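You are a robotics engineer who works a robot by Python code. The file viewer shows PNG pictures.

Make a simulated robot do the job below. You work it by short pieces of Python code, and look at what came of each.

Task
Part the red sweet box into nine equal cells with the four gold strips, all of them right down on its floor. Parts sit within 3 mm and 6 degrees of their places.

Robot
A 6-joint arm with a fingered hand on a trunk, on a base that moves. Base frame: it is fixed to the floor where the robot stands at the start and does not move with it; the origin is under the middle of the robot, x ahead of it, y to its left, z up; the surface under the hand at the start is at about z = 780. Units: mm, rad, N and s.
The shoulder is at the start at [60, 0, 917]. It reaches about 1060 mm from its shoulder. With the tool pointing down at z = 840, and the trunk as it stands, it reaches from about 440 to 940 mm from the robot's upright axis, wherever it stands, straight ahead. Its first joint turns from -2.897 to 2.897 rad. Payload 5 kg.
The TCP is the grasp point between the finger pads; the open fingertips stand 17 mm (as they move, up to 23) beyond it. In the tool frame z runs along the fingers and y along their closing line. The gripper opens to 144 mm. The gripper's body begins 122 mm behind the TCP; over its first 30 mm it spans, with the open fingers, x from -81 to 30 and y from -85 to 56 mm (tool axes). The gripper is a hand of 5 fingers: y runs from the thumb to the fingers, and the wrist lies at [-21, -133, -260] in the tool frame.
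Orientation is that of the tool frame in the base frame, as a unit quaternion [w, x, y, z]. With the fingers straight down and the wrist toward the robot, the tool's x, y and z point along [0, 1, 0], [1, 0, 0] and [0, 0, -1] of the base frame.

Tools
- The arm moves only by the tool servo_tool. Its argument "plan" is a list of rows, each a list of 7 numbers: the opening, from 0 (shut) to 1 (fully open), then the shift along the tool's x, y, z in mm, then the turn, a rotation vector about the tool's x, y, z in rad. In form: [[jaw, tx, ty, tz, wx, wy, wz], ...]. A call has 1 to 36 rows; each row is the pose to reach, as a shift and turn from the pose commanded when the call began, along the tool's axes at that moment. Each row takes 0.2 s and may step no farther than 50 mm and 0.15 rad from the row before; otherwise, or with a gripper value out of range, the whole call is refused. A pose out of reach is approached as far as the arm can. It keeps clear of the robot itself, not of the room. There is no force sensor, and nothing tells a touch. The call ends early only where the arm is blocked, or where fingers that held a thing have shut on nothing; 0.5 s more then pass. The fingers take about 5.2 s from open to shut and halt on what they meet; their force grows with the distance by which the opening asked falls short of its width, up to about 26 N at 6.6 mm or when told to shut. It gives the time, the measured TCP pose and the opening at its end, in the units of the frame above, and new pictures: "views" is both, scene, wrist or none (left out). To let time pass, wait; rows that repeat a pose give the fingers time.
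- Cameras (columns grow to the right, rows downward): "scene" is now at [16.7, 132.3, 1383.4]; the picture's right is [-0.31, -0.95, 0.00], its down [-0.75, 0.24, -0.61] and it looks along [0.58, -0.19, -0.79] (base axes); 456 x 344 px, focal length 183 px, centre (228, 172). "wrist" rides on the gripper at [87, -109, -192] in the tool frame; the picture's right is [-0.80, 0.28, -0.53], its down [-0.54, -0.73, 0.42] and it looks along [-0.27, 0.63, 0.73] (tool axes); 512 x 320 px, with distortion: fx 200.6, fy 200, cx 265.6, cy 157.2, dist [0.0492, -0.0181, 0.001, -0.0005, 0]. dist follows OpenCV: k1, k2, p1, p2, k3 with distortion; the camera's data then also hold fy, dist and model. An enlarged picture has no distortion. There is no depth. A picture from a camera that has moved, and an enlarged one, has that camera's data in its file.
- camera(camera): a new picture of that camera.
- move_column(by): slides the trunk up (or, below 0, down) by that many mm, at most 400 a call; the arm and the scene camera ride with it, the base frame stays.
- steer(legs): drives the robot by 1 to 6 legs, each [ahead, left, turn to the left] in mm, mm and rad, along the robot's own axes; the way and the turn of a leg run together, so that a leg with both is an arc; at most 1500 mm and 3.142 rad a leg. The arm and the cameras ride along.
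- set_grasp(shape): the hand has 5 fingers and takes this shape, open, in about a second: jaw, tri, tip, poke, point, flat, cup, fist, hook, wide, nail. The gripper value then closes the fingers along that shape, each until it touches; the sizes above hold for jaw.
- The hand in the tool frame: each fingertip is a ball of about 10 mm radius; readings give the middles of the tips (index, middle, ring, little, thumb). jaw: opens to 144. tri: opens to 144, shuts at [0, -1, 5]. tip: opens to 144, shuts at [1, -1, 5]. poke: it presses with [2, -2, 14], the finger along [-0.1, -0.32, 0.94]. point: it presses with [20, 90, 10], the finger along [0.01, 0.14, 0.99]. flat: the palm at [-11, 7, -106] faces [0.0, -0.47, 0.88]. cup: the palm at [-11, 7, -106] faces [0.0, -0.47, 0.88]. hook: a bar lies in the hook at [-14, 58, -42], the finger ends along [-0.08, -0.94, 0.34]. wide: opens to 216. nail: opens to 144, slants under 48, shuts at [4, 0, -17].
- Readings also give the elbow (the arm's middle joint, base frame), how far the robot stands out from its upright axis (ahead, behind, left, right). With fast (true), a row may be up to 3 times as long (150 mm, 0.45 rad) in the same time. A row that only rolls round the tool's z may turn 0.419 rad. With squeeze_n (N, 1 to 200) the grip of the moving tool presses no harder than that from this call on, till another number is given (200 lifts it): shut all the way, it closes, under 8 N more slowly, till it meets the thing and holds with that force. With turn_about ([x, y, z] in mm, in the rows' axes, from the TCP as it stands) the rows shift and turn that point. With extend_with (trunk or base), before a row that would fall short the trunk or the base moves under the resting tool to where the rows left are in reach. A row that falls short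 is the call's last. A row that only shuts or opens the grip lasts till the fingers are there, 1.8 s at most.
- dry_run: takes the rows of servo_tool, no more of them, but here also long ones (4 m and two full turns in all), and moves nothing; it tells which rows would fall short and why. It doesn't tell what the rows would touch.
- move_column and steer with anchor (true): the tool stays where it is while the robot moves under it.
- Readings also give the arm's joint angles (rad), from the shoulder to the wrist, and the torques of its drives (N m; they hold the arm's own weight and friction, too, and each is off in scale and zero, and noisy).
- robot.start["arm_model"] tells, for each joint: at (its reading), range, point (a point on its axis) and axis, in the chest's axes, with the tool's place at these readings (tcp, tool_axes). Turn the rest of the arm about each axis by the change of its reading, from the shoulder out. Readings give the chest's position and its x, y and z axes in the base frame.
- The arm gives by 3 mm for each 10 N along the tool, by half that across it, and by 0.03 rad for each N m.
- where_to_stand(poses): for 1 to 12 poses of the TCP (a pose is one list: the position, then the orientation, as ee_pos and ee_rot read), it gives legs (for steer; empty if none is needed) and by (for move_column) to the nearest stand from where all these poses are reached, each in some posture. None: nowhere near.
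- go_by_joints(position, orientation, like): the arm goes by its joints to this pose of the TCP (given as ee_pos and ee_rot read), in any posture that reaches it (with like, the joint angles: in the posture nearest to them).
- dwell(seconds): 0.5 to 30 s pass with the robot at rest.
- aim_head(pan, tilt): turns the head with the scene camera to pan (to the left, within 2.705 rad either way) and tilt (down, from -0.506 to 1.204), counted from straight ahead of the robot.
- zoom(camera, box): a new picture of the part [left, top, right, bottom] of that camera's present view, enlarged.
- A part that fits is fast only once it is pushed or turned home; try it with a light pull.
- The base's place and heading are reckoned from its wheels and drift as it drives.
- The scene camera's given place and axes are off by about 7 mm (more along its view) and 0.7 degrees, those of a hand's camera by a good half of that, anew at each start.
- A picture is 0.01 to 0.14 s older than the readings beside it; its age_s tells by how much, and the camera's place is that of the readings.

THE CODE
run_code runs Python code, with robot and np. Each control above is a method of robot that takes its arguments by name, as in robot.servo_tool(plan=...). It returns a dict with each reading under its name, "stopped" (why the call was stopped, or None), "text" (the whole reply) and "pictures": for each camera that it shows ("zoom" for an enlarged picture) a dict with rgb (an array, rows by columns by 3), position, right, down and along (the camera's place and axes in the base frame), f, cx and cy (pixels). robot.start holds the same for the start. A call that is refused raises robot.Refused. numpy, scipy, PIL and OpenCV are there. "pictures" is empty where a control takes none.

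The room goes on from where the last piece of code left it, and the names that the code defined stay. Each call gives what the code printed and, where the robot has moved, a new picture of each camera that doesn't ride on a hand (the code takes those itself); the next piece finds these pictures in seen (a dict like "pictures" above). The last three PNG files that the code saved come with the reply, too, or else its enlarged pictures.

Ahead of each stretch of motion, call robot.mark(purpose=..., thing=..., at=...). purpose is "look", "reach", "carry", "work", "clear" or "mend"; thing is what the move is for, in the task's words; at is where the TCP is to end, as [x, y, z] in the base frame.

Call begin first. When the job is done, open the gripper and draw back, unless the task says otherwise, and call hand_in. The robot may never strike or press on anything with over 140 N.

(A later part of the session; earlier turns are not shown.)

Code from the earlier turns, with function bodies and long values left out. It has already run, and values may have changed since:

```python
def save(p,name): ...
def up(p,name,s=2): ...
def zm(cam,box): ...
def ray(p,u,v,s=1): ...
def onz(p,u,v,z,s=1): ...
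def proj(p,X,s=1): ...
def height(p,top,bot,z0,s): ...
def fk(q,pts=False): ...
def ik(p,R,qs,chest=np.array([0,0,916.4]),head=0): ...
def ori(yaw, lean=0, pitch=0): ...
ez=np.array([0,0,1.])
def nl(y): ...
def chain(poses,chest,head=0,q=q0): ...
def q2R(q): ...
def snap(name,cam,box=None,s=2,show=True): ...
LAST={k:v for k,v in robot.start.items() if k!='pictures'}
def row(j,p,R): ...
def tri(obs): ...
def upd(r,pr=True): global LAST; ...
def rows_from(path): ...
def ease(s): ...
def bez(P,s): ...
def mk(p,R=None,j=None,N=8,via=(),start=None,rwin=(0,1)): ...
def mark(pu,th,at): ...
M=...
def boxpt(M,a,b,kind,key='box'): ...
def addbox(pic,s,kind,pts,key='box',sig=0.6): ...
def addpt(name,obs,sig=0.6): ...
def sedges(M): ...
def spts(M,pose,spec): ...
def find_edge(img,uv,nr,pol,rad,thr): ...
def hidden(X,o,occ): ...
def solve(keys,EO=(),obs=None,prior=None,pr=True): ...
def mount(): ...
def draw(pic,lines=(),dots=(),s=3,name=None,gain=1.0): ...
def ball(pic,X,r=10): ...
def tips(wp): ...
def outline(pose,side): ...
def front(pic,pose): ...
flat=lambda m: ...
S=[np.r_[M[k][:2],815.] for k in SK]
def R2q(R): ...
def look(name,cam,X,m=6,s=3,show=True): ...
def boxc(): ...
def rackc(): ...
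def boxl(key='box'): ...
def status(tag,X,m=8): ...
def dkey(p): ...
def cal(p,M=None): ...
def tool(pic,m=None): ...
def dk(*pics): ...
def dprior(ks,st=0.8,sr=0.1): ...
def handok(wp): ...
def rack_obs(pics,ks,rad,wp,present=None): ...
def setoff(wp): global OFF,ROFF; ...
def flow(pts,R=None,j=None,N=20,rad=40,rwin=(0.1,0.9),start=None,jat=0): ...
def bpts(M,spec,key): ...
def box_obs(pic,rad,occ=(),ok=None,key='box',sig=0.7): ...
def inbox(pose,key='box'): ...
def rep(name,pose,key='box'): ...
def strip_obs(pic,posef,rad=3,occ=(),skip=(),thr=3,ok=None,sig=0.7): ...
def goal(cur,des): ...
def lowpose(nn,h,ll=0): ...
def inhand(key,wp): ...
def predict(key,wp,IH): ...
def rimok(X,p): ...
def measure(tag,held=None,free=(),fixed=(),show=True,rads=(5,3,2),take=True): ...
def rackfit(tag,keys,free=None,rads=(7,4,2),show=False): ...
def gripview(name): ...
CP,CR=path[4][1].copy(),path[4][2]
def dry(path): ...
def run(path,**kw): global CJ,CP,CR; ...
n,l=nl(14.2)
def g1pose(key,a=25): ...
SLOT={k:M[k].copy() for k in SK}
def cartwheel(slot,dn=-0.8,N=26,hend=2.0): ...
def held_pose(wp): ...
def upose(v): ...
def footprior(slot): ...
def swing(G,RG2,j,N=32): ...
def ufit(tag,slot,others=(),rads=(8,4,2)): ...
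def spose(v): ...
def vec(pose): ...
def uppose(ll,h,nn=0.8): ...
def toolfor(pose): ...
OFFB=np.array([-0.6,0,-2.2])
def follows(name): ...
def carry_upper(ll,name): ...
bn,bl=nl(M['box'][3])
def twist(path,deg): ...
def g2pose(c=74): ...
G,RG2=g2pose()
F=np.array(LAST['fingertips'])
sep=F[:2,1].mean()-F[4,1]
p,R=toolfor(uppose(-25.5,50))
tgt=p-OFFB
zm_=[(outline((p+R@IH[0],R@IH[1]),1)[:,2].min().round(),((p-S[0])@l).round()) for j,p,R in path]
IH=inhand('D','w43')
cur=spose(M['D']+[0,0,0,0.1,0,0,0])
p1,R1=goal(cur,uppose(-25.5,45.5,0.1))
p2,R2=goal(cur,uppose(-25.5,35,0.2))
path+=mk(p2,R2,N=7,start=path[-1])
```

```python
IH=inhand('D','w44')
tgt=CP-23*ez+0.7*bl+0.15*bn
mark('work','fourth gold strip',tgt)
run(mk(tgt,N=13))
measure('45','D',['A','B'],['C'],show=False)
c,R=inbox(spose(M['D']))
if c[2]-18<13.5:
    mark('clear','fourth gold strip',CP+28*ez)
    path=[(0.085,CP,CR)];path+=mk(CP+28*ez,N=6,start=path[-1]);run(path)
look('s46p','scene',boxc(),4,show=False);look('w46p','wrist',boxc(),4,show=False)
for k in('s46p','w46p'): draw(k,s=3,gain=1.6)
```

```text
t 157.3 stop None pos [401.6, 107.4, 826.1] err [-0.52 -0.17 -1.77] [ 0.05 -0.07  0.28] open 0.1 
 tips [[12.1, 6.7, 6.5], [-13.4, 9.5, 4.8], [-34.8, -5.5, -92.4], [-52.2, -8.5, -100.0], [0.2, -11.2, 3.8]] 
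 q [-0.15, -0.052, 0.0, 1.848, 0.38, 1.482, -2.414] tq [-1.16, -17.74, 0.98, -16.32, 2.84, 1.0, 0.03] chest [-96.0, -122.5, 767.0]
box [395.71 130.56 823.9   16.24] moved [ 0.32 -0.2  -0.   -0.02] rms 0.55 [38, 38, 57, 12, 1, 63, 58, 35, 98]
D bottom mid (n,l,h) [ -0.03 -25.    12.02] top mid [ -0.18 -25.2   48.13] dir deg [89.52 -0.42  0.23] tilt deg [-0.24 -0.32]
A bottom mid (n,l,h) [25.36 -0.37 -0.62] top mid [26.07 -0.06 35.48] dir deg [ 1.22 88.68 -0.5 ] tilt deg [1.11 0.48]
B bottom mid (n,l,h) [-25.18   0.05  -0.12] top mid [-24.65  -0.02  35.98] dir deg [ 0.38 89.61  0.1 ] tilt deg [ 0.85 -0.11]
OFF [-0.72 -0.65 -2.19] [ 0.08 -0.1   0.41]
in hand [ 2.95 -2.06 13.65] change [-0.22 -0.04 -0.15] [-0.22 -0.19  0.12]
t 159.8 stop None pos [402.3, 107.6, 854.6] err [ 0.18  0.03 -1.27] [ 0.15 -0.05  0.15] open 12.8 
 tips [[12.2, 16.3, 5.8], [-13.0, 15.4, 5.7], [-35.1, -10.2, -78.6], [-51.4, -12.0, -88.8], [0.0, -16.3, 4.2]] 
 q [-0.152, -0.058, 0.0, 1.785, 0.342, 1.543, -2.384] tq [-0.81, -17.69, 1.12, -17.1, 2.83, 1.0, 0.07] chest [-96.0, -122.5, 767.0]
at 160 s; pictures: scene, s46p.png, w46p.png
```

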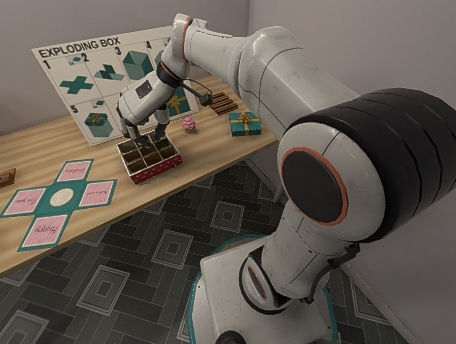

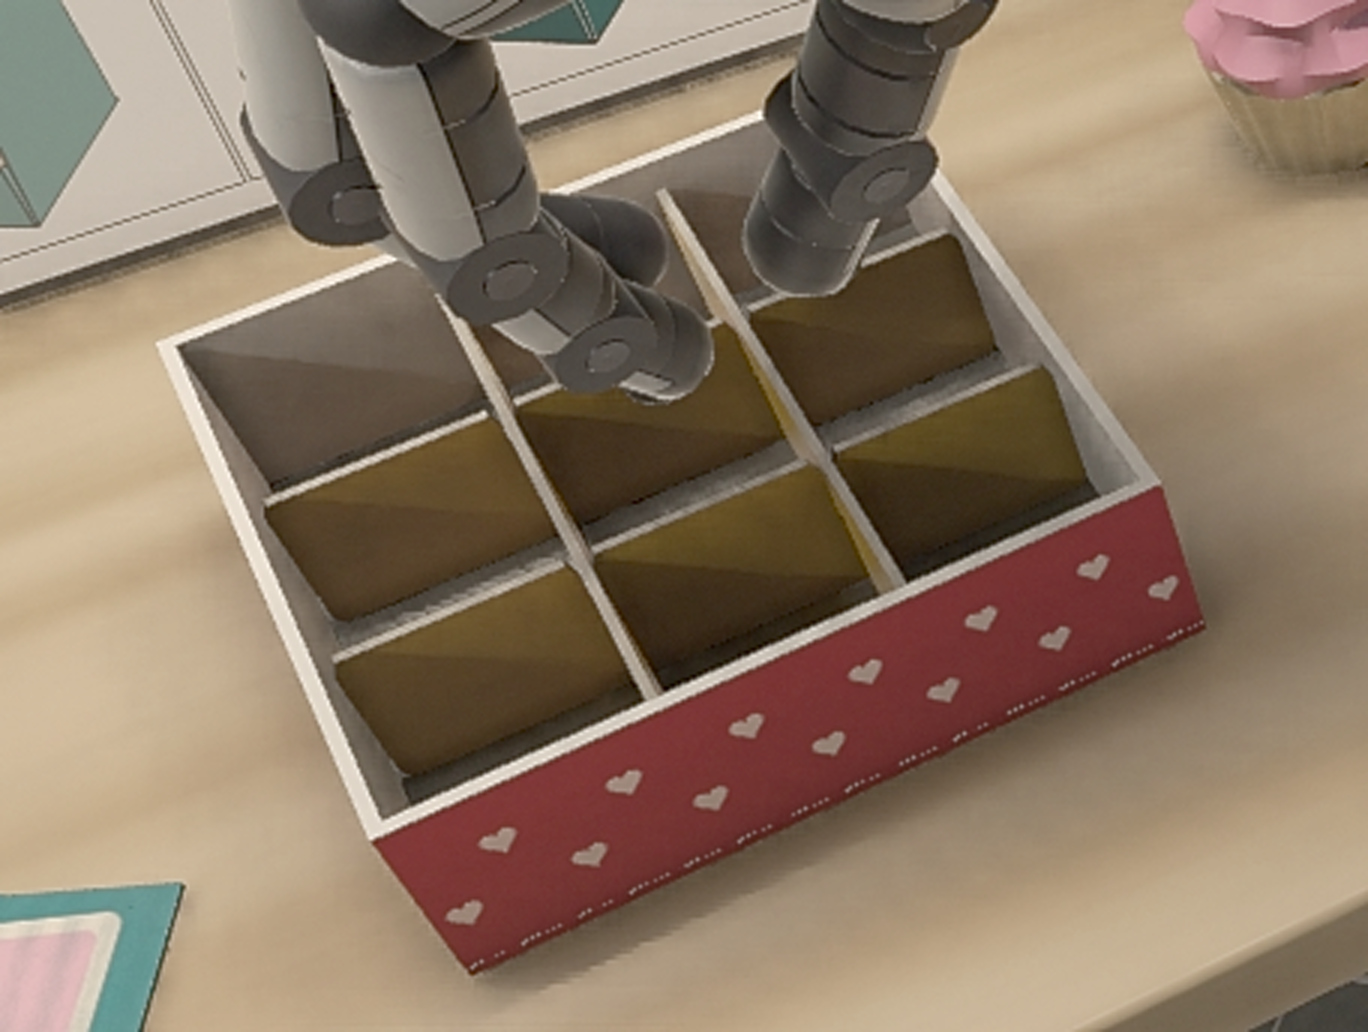

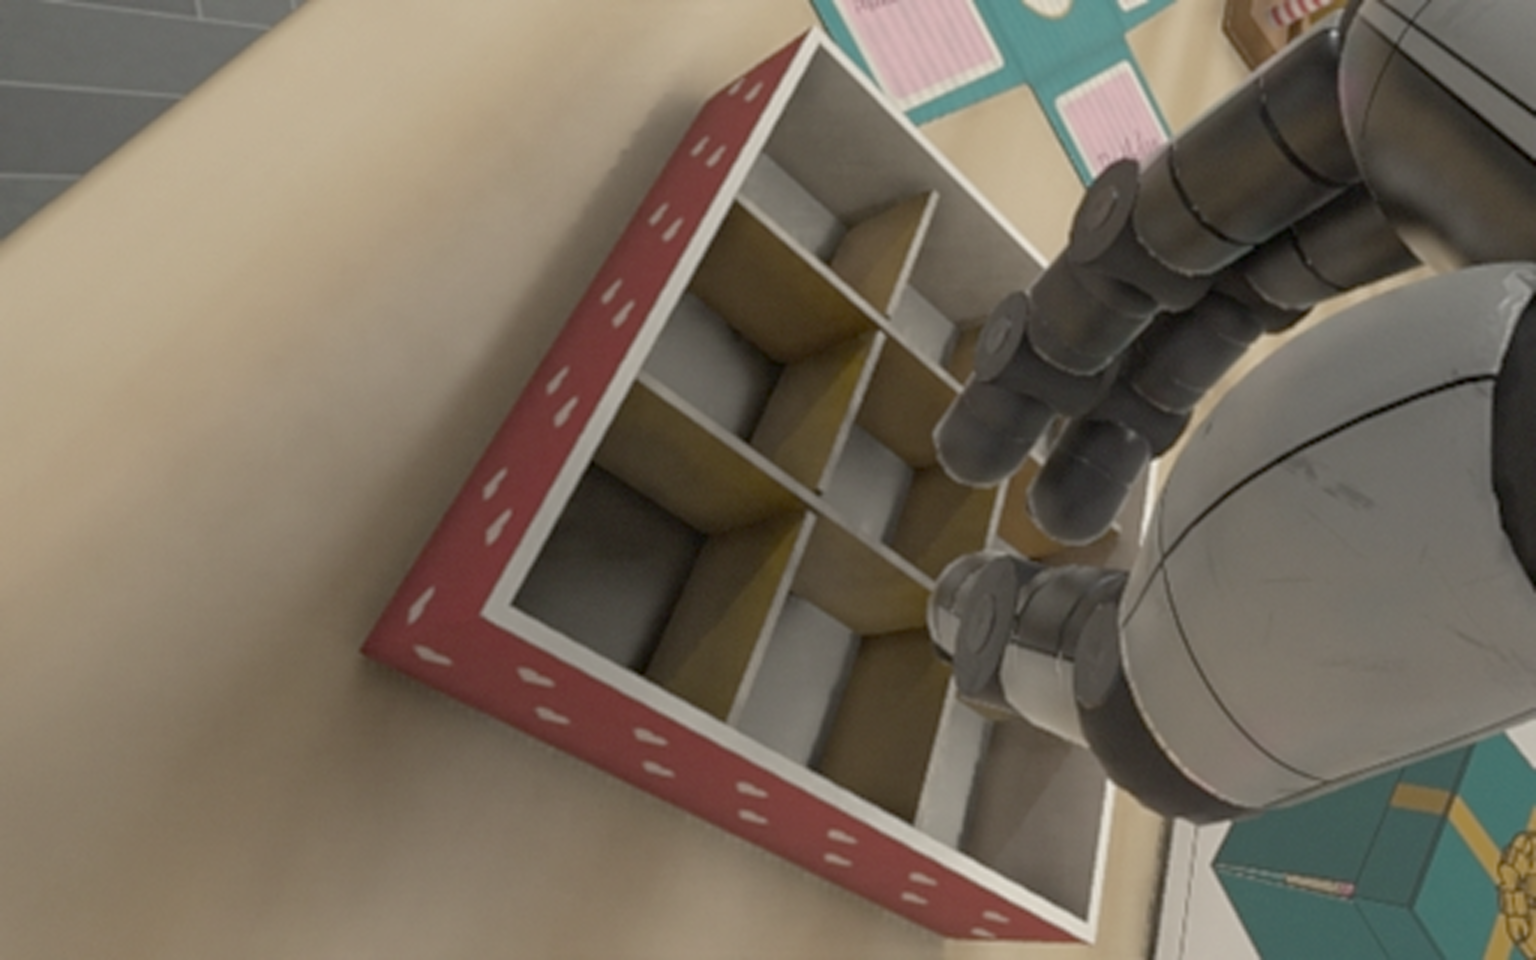

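```python
M['D']=vec(uppose(-25.2,0,0.1));M['C']=vec(uppose(24.8,0,0.3));M['A'][4:]=0;M['B'][4:]=0
measure('46',None,['D','C','A','B'],rads=(4,3,2),show=False)
N_,L_=nl(M['box'][3]);top=M['box'][:3]+(36-M['bdim'][3])*ez
look('w46x','wrist',[top-25*N_+25*L_,top-25*N_-25*L_,top-25*N_-25*L_-36*ez],8,show=False)
ideal=[uppose(-25.2,0,0.1),uppose(24.8,0,0.3)]
draw('w46x',[(front('w46x',P),(0,255,0)) for P in ideal],s=3,gain=1.7)
look('s46x','scene',[top+a*N_+b*L_ for a in(-30,75) for b in(-25,25)],2,show=False)
draw('s46x',[(front('s46x',P),(0,255,0)) for P in ideal],s=3,gain=1.4)
```

```text
box [395.13 130.45 823.9   16.3 ] moved [-0.58 -0.1  -0.    0.05] rms 0.56 [46, 38, 59, 43, 26, 65, 30, 6, 81, 73, 34, 101]
D bottom mid (n,l,h) [  4.12 -25.63   0.3 ] top mid [  4.02 -25.61  36.4 ] dir deg [89.81 -0.09  0.16] tilt deg [-0.16  0.03]
C bottom mid (n,l,h) [ 3.63 23.53  0.48] top mid [ 3.37 24.46 36.57] dir deg [89.48 -0.3   0.42] tilt deg [-0.42  1.48]
A bottom mid (n,l,h) [25.   -0.5  -0.27] top mid [25.53 -0.55 35.83] dir deg [ 0.54 89.45  0.07] tilt deg [ 0.85 -0.08]
B bottom mid (n,l,h) [-26.2   -0.32   0.25] top mid [-25.02  -0.42  36.33] dir deg [ 0.53 89.45  0.15] tilt deg [ 1.88 -0.17]
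OFF [-0.52 -0.49 -1.81] [ 0.18 -0.09  0.35]
at 160 s; pictures: w46x.png, s46x.png
```

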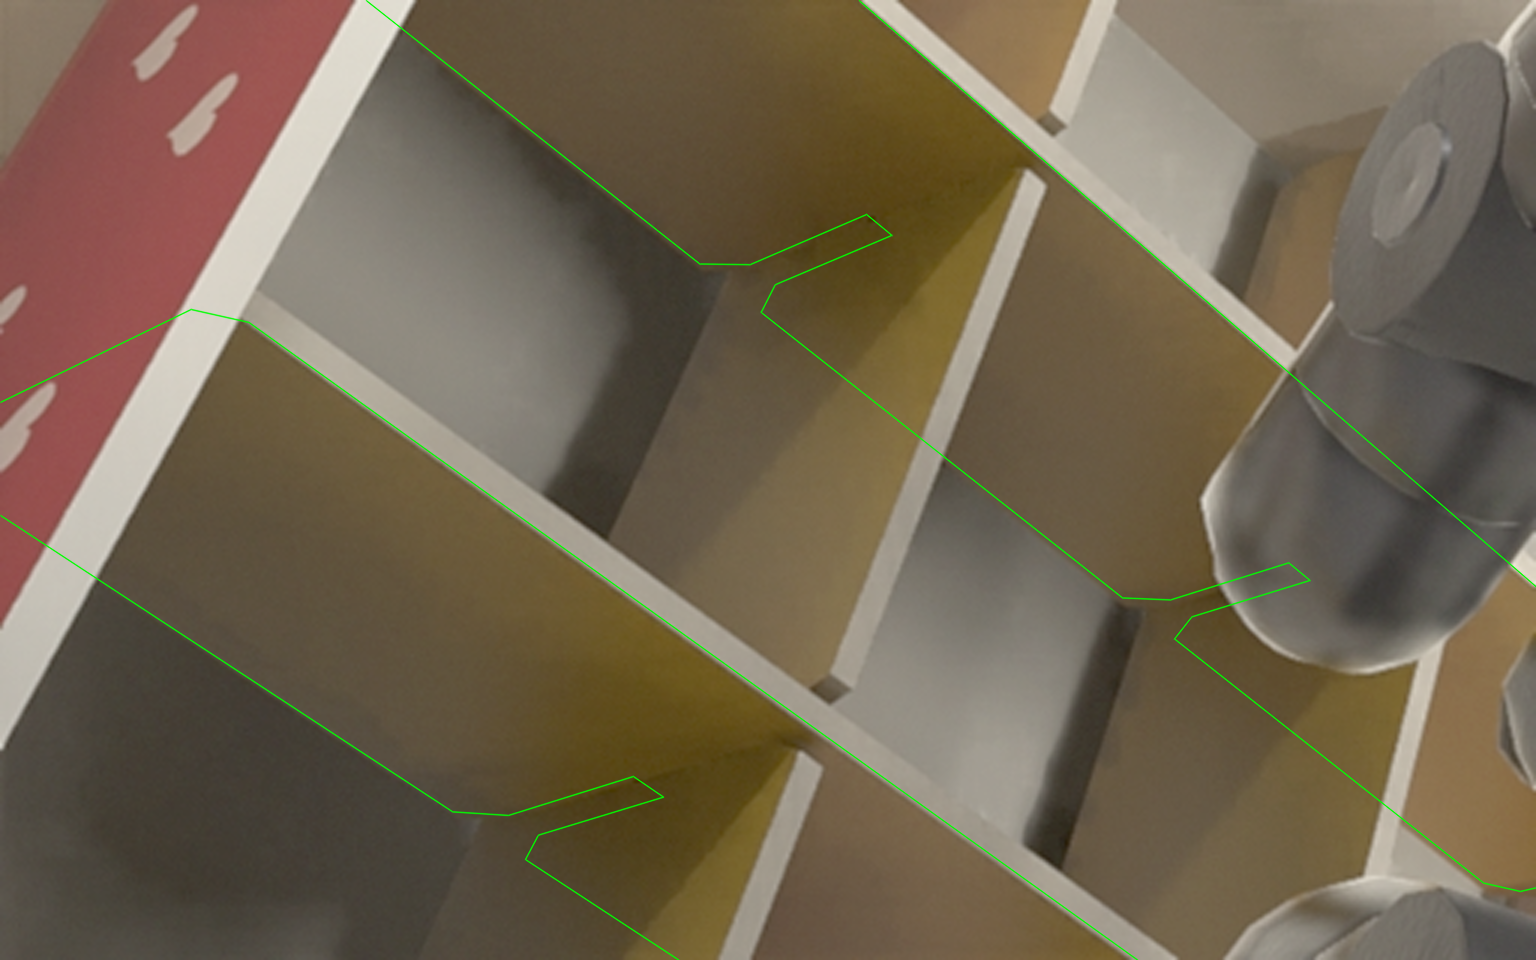

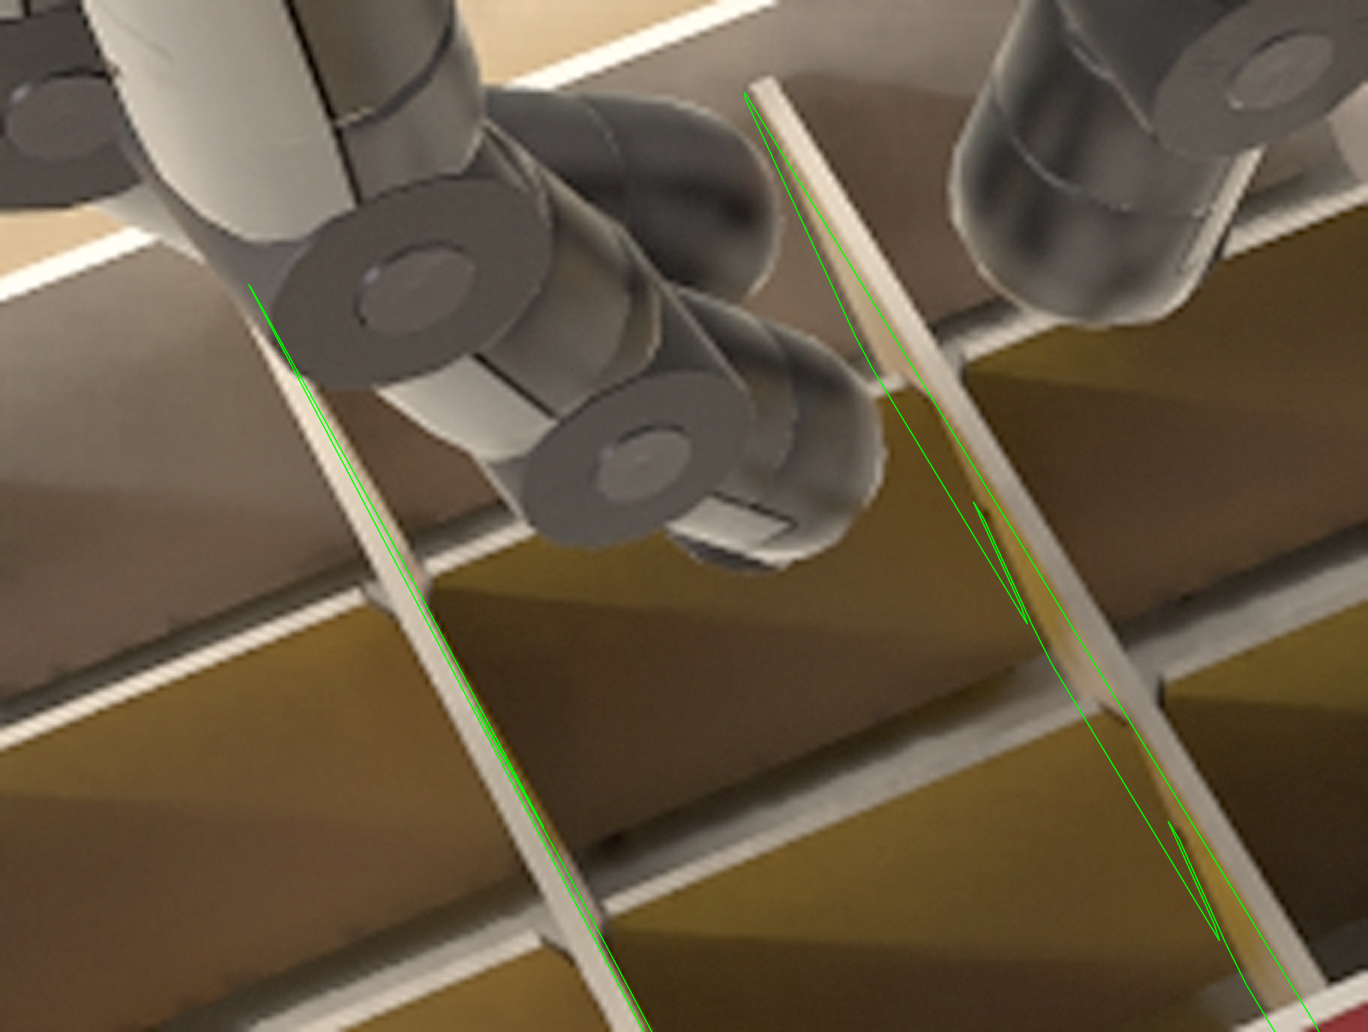

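```python
tgt=CP+150*ez-50*bl+20*bn
mark('clear','red sweet box',tgt)
path=flow([CP+70*ez,tgt],None,1.0,N=22,rad=[50],jat=0.15);assert dry(path).startswith('every')
run(path)
M['D']=vec(uppose(-25.3,0,0.1));M['C']=vec(uppose(24.6,0,0.1))
measure('47',None,['D','C','A','B'],rads=(3,2),show=False)
draw('s47',s=3,gain=1.2);draw('w47',s=2,gain=1.3)
snap('s47all','scene',[0,40,300,265],s=3);
```

```text
t 164.6 stop None pos [436.2, 65.7, 1003.7] err [ 0.85  0.5  -2.17] [ 0.06 -0.2   0.26] open 138.0 
 tips [[13.0, 80.2, 5.3], [-12.5, 82.2, 5.8], [-35.1, -10.2, -78.6], [-51.4, -12.0, -88.8], [-0.1, -83.0, 3.2]] 
 q [-0.047, 0.08, 0.0, 1.264, 0.11, 2.012, -2.403] tq [-1.21, -19.98, 1.19, -14.93, 2.77, 1.13, 0.02] chest [-95.9, -122.6, 767.0]
box [395.03 131.31 823.9   16.3 ] moved [-0.1   0.86 -0.    0.  ] rms 0.57 [91, 57, 65, 93, 47, 73, 81, 13, 107, 76, 50, 103]
D bottom mid (n,l,h) [  2.18 -25.49   0.22] top mid [  2.2  -25.57  36.32] dir deg [89.96  0.01 -0.04] tilt deg [ 0.04 -0.13]
C bottom mid (n,l,h) [ 0.92 23.95  0.62] top mid [ 0.59 24.37 36.73] dir deg [89.31 -0.43  0.54] tilt deg [-0.53  0.68]
A bottom mid (n,l,h) [23.97 -0.45  0.4 ] top mid [24.93 -0.59 36.49] dir deg [ 0.31 89.62  0.23] tilt deg [ 1.53 -0.23]
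B bottom mid (n,l,h) [-26.13  -0.34   0.14] top mid [-24.95  -0.39  36.22] dir deg [ 0.65 89.35  0.06] tilt deg [ 1.88 -0.08]
OFF [-0.88 -0.21 -1.65] [ 0.1  -0.21  0.35]
at 167 s; pictures: scene, s47.png, w47.png, s47all.png
```

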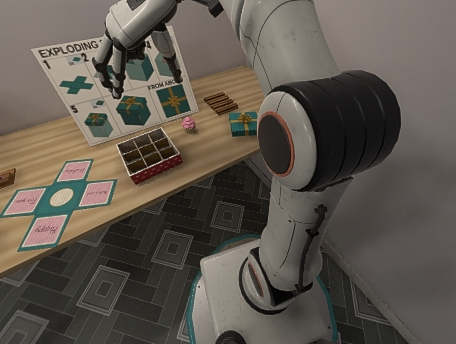

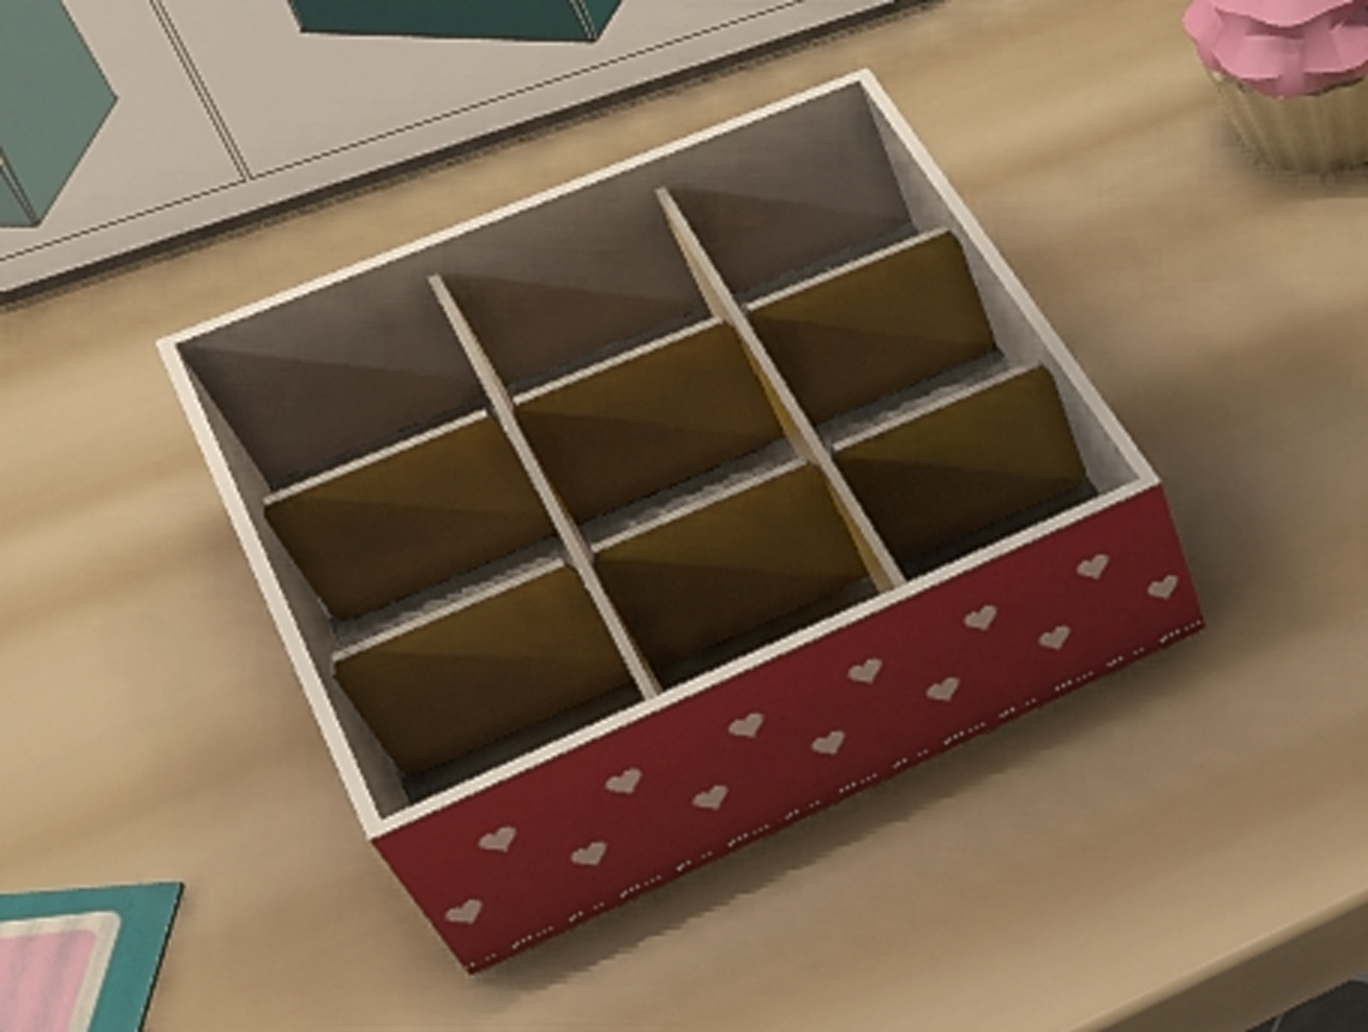

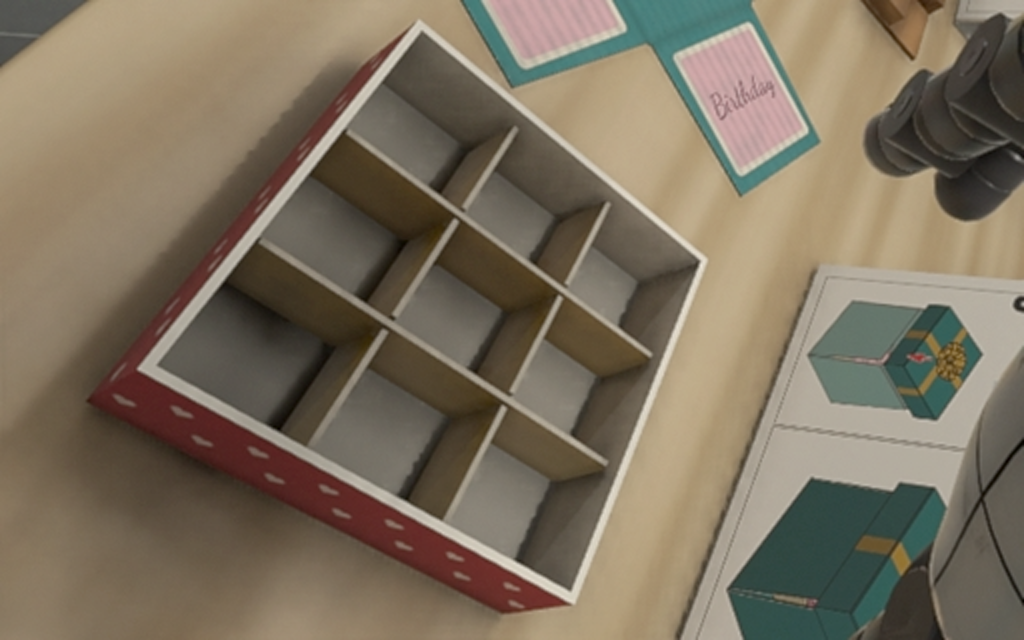

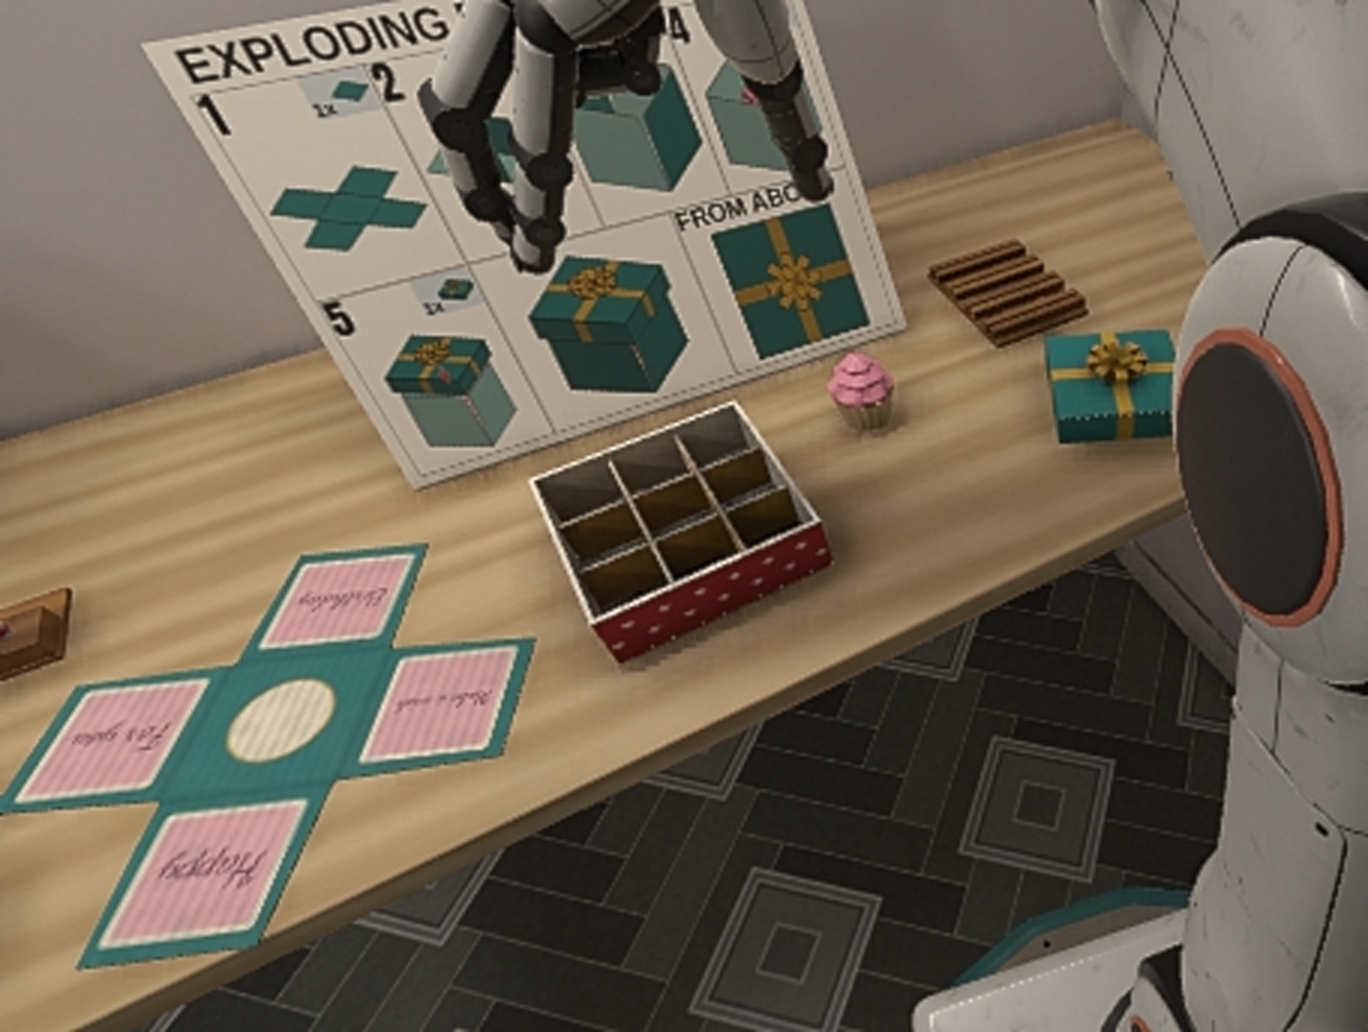

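Request:
hand_in()

```text
Handed in.
```

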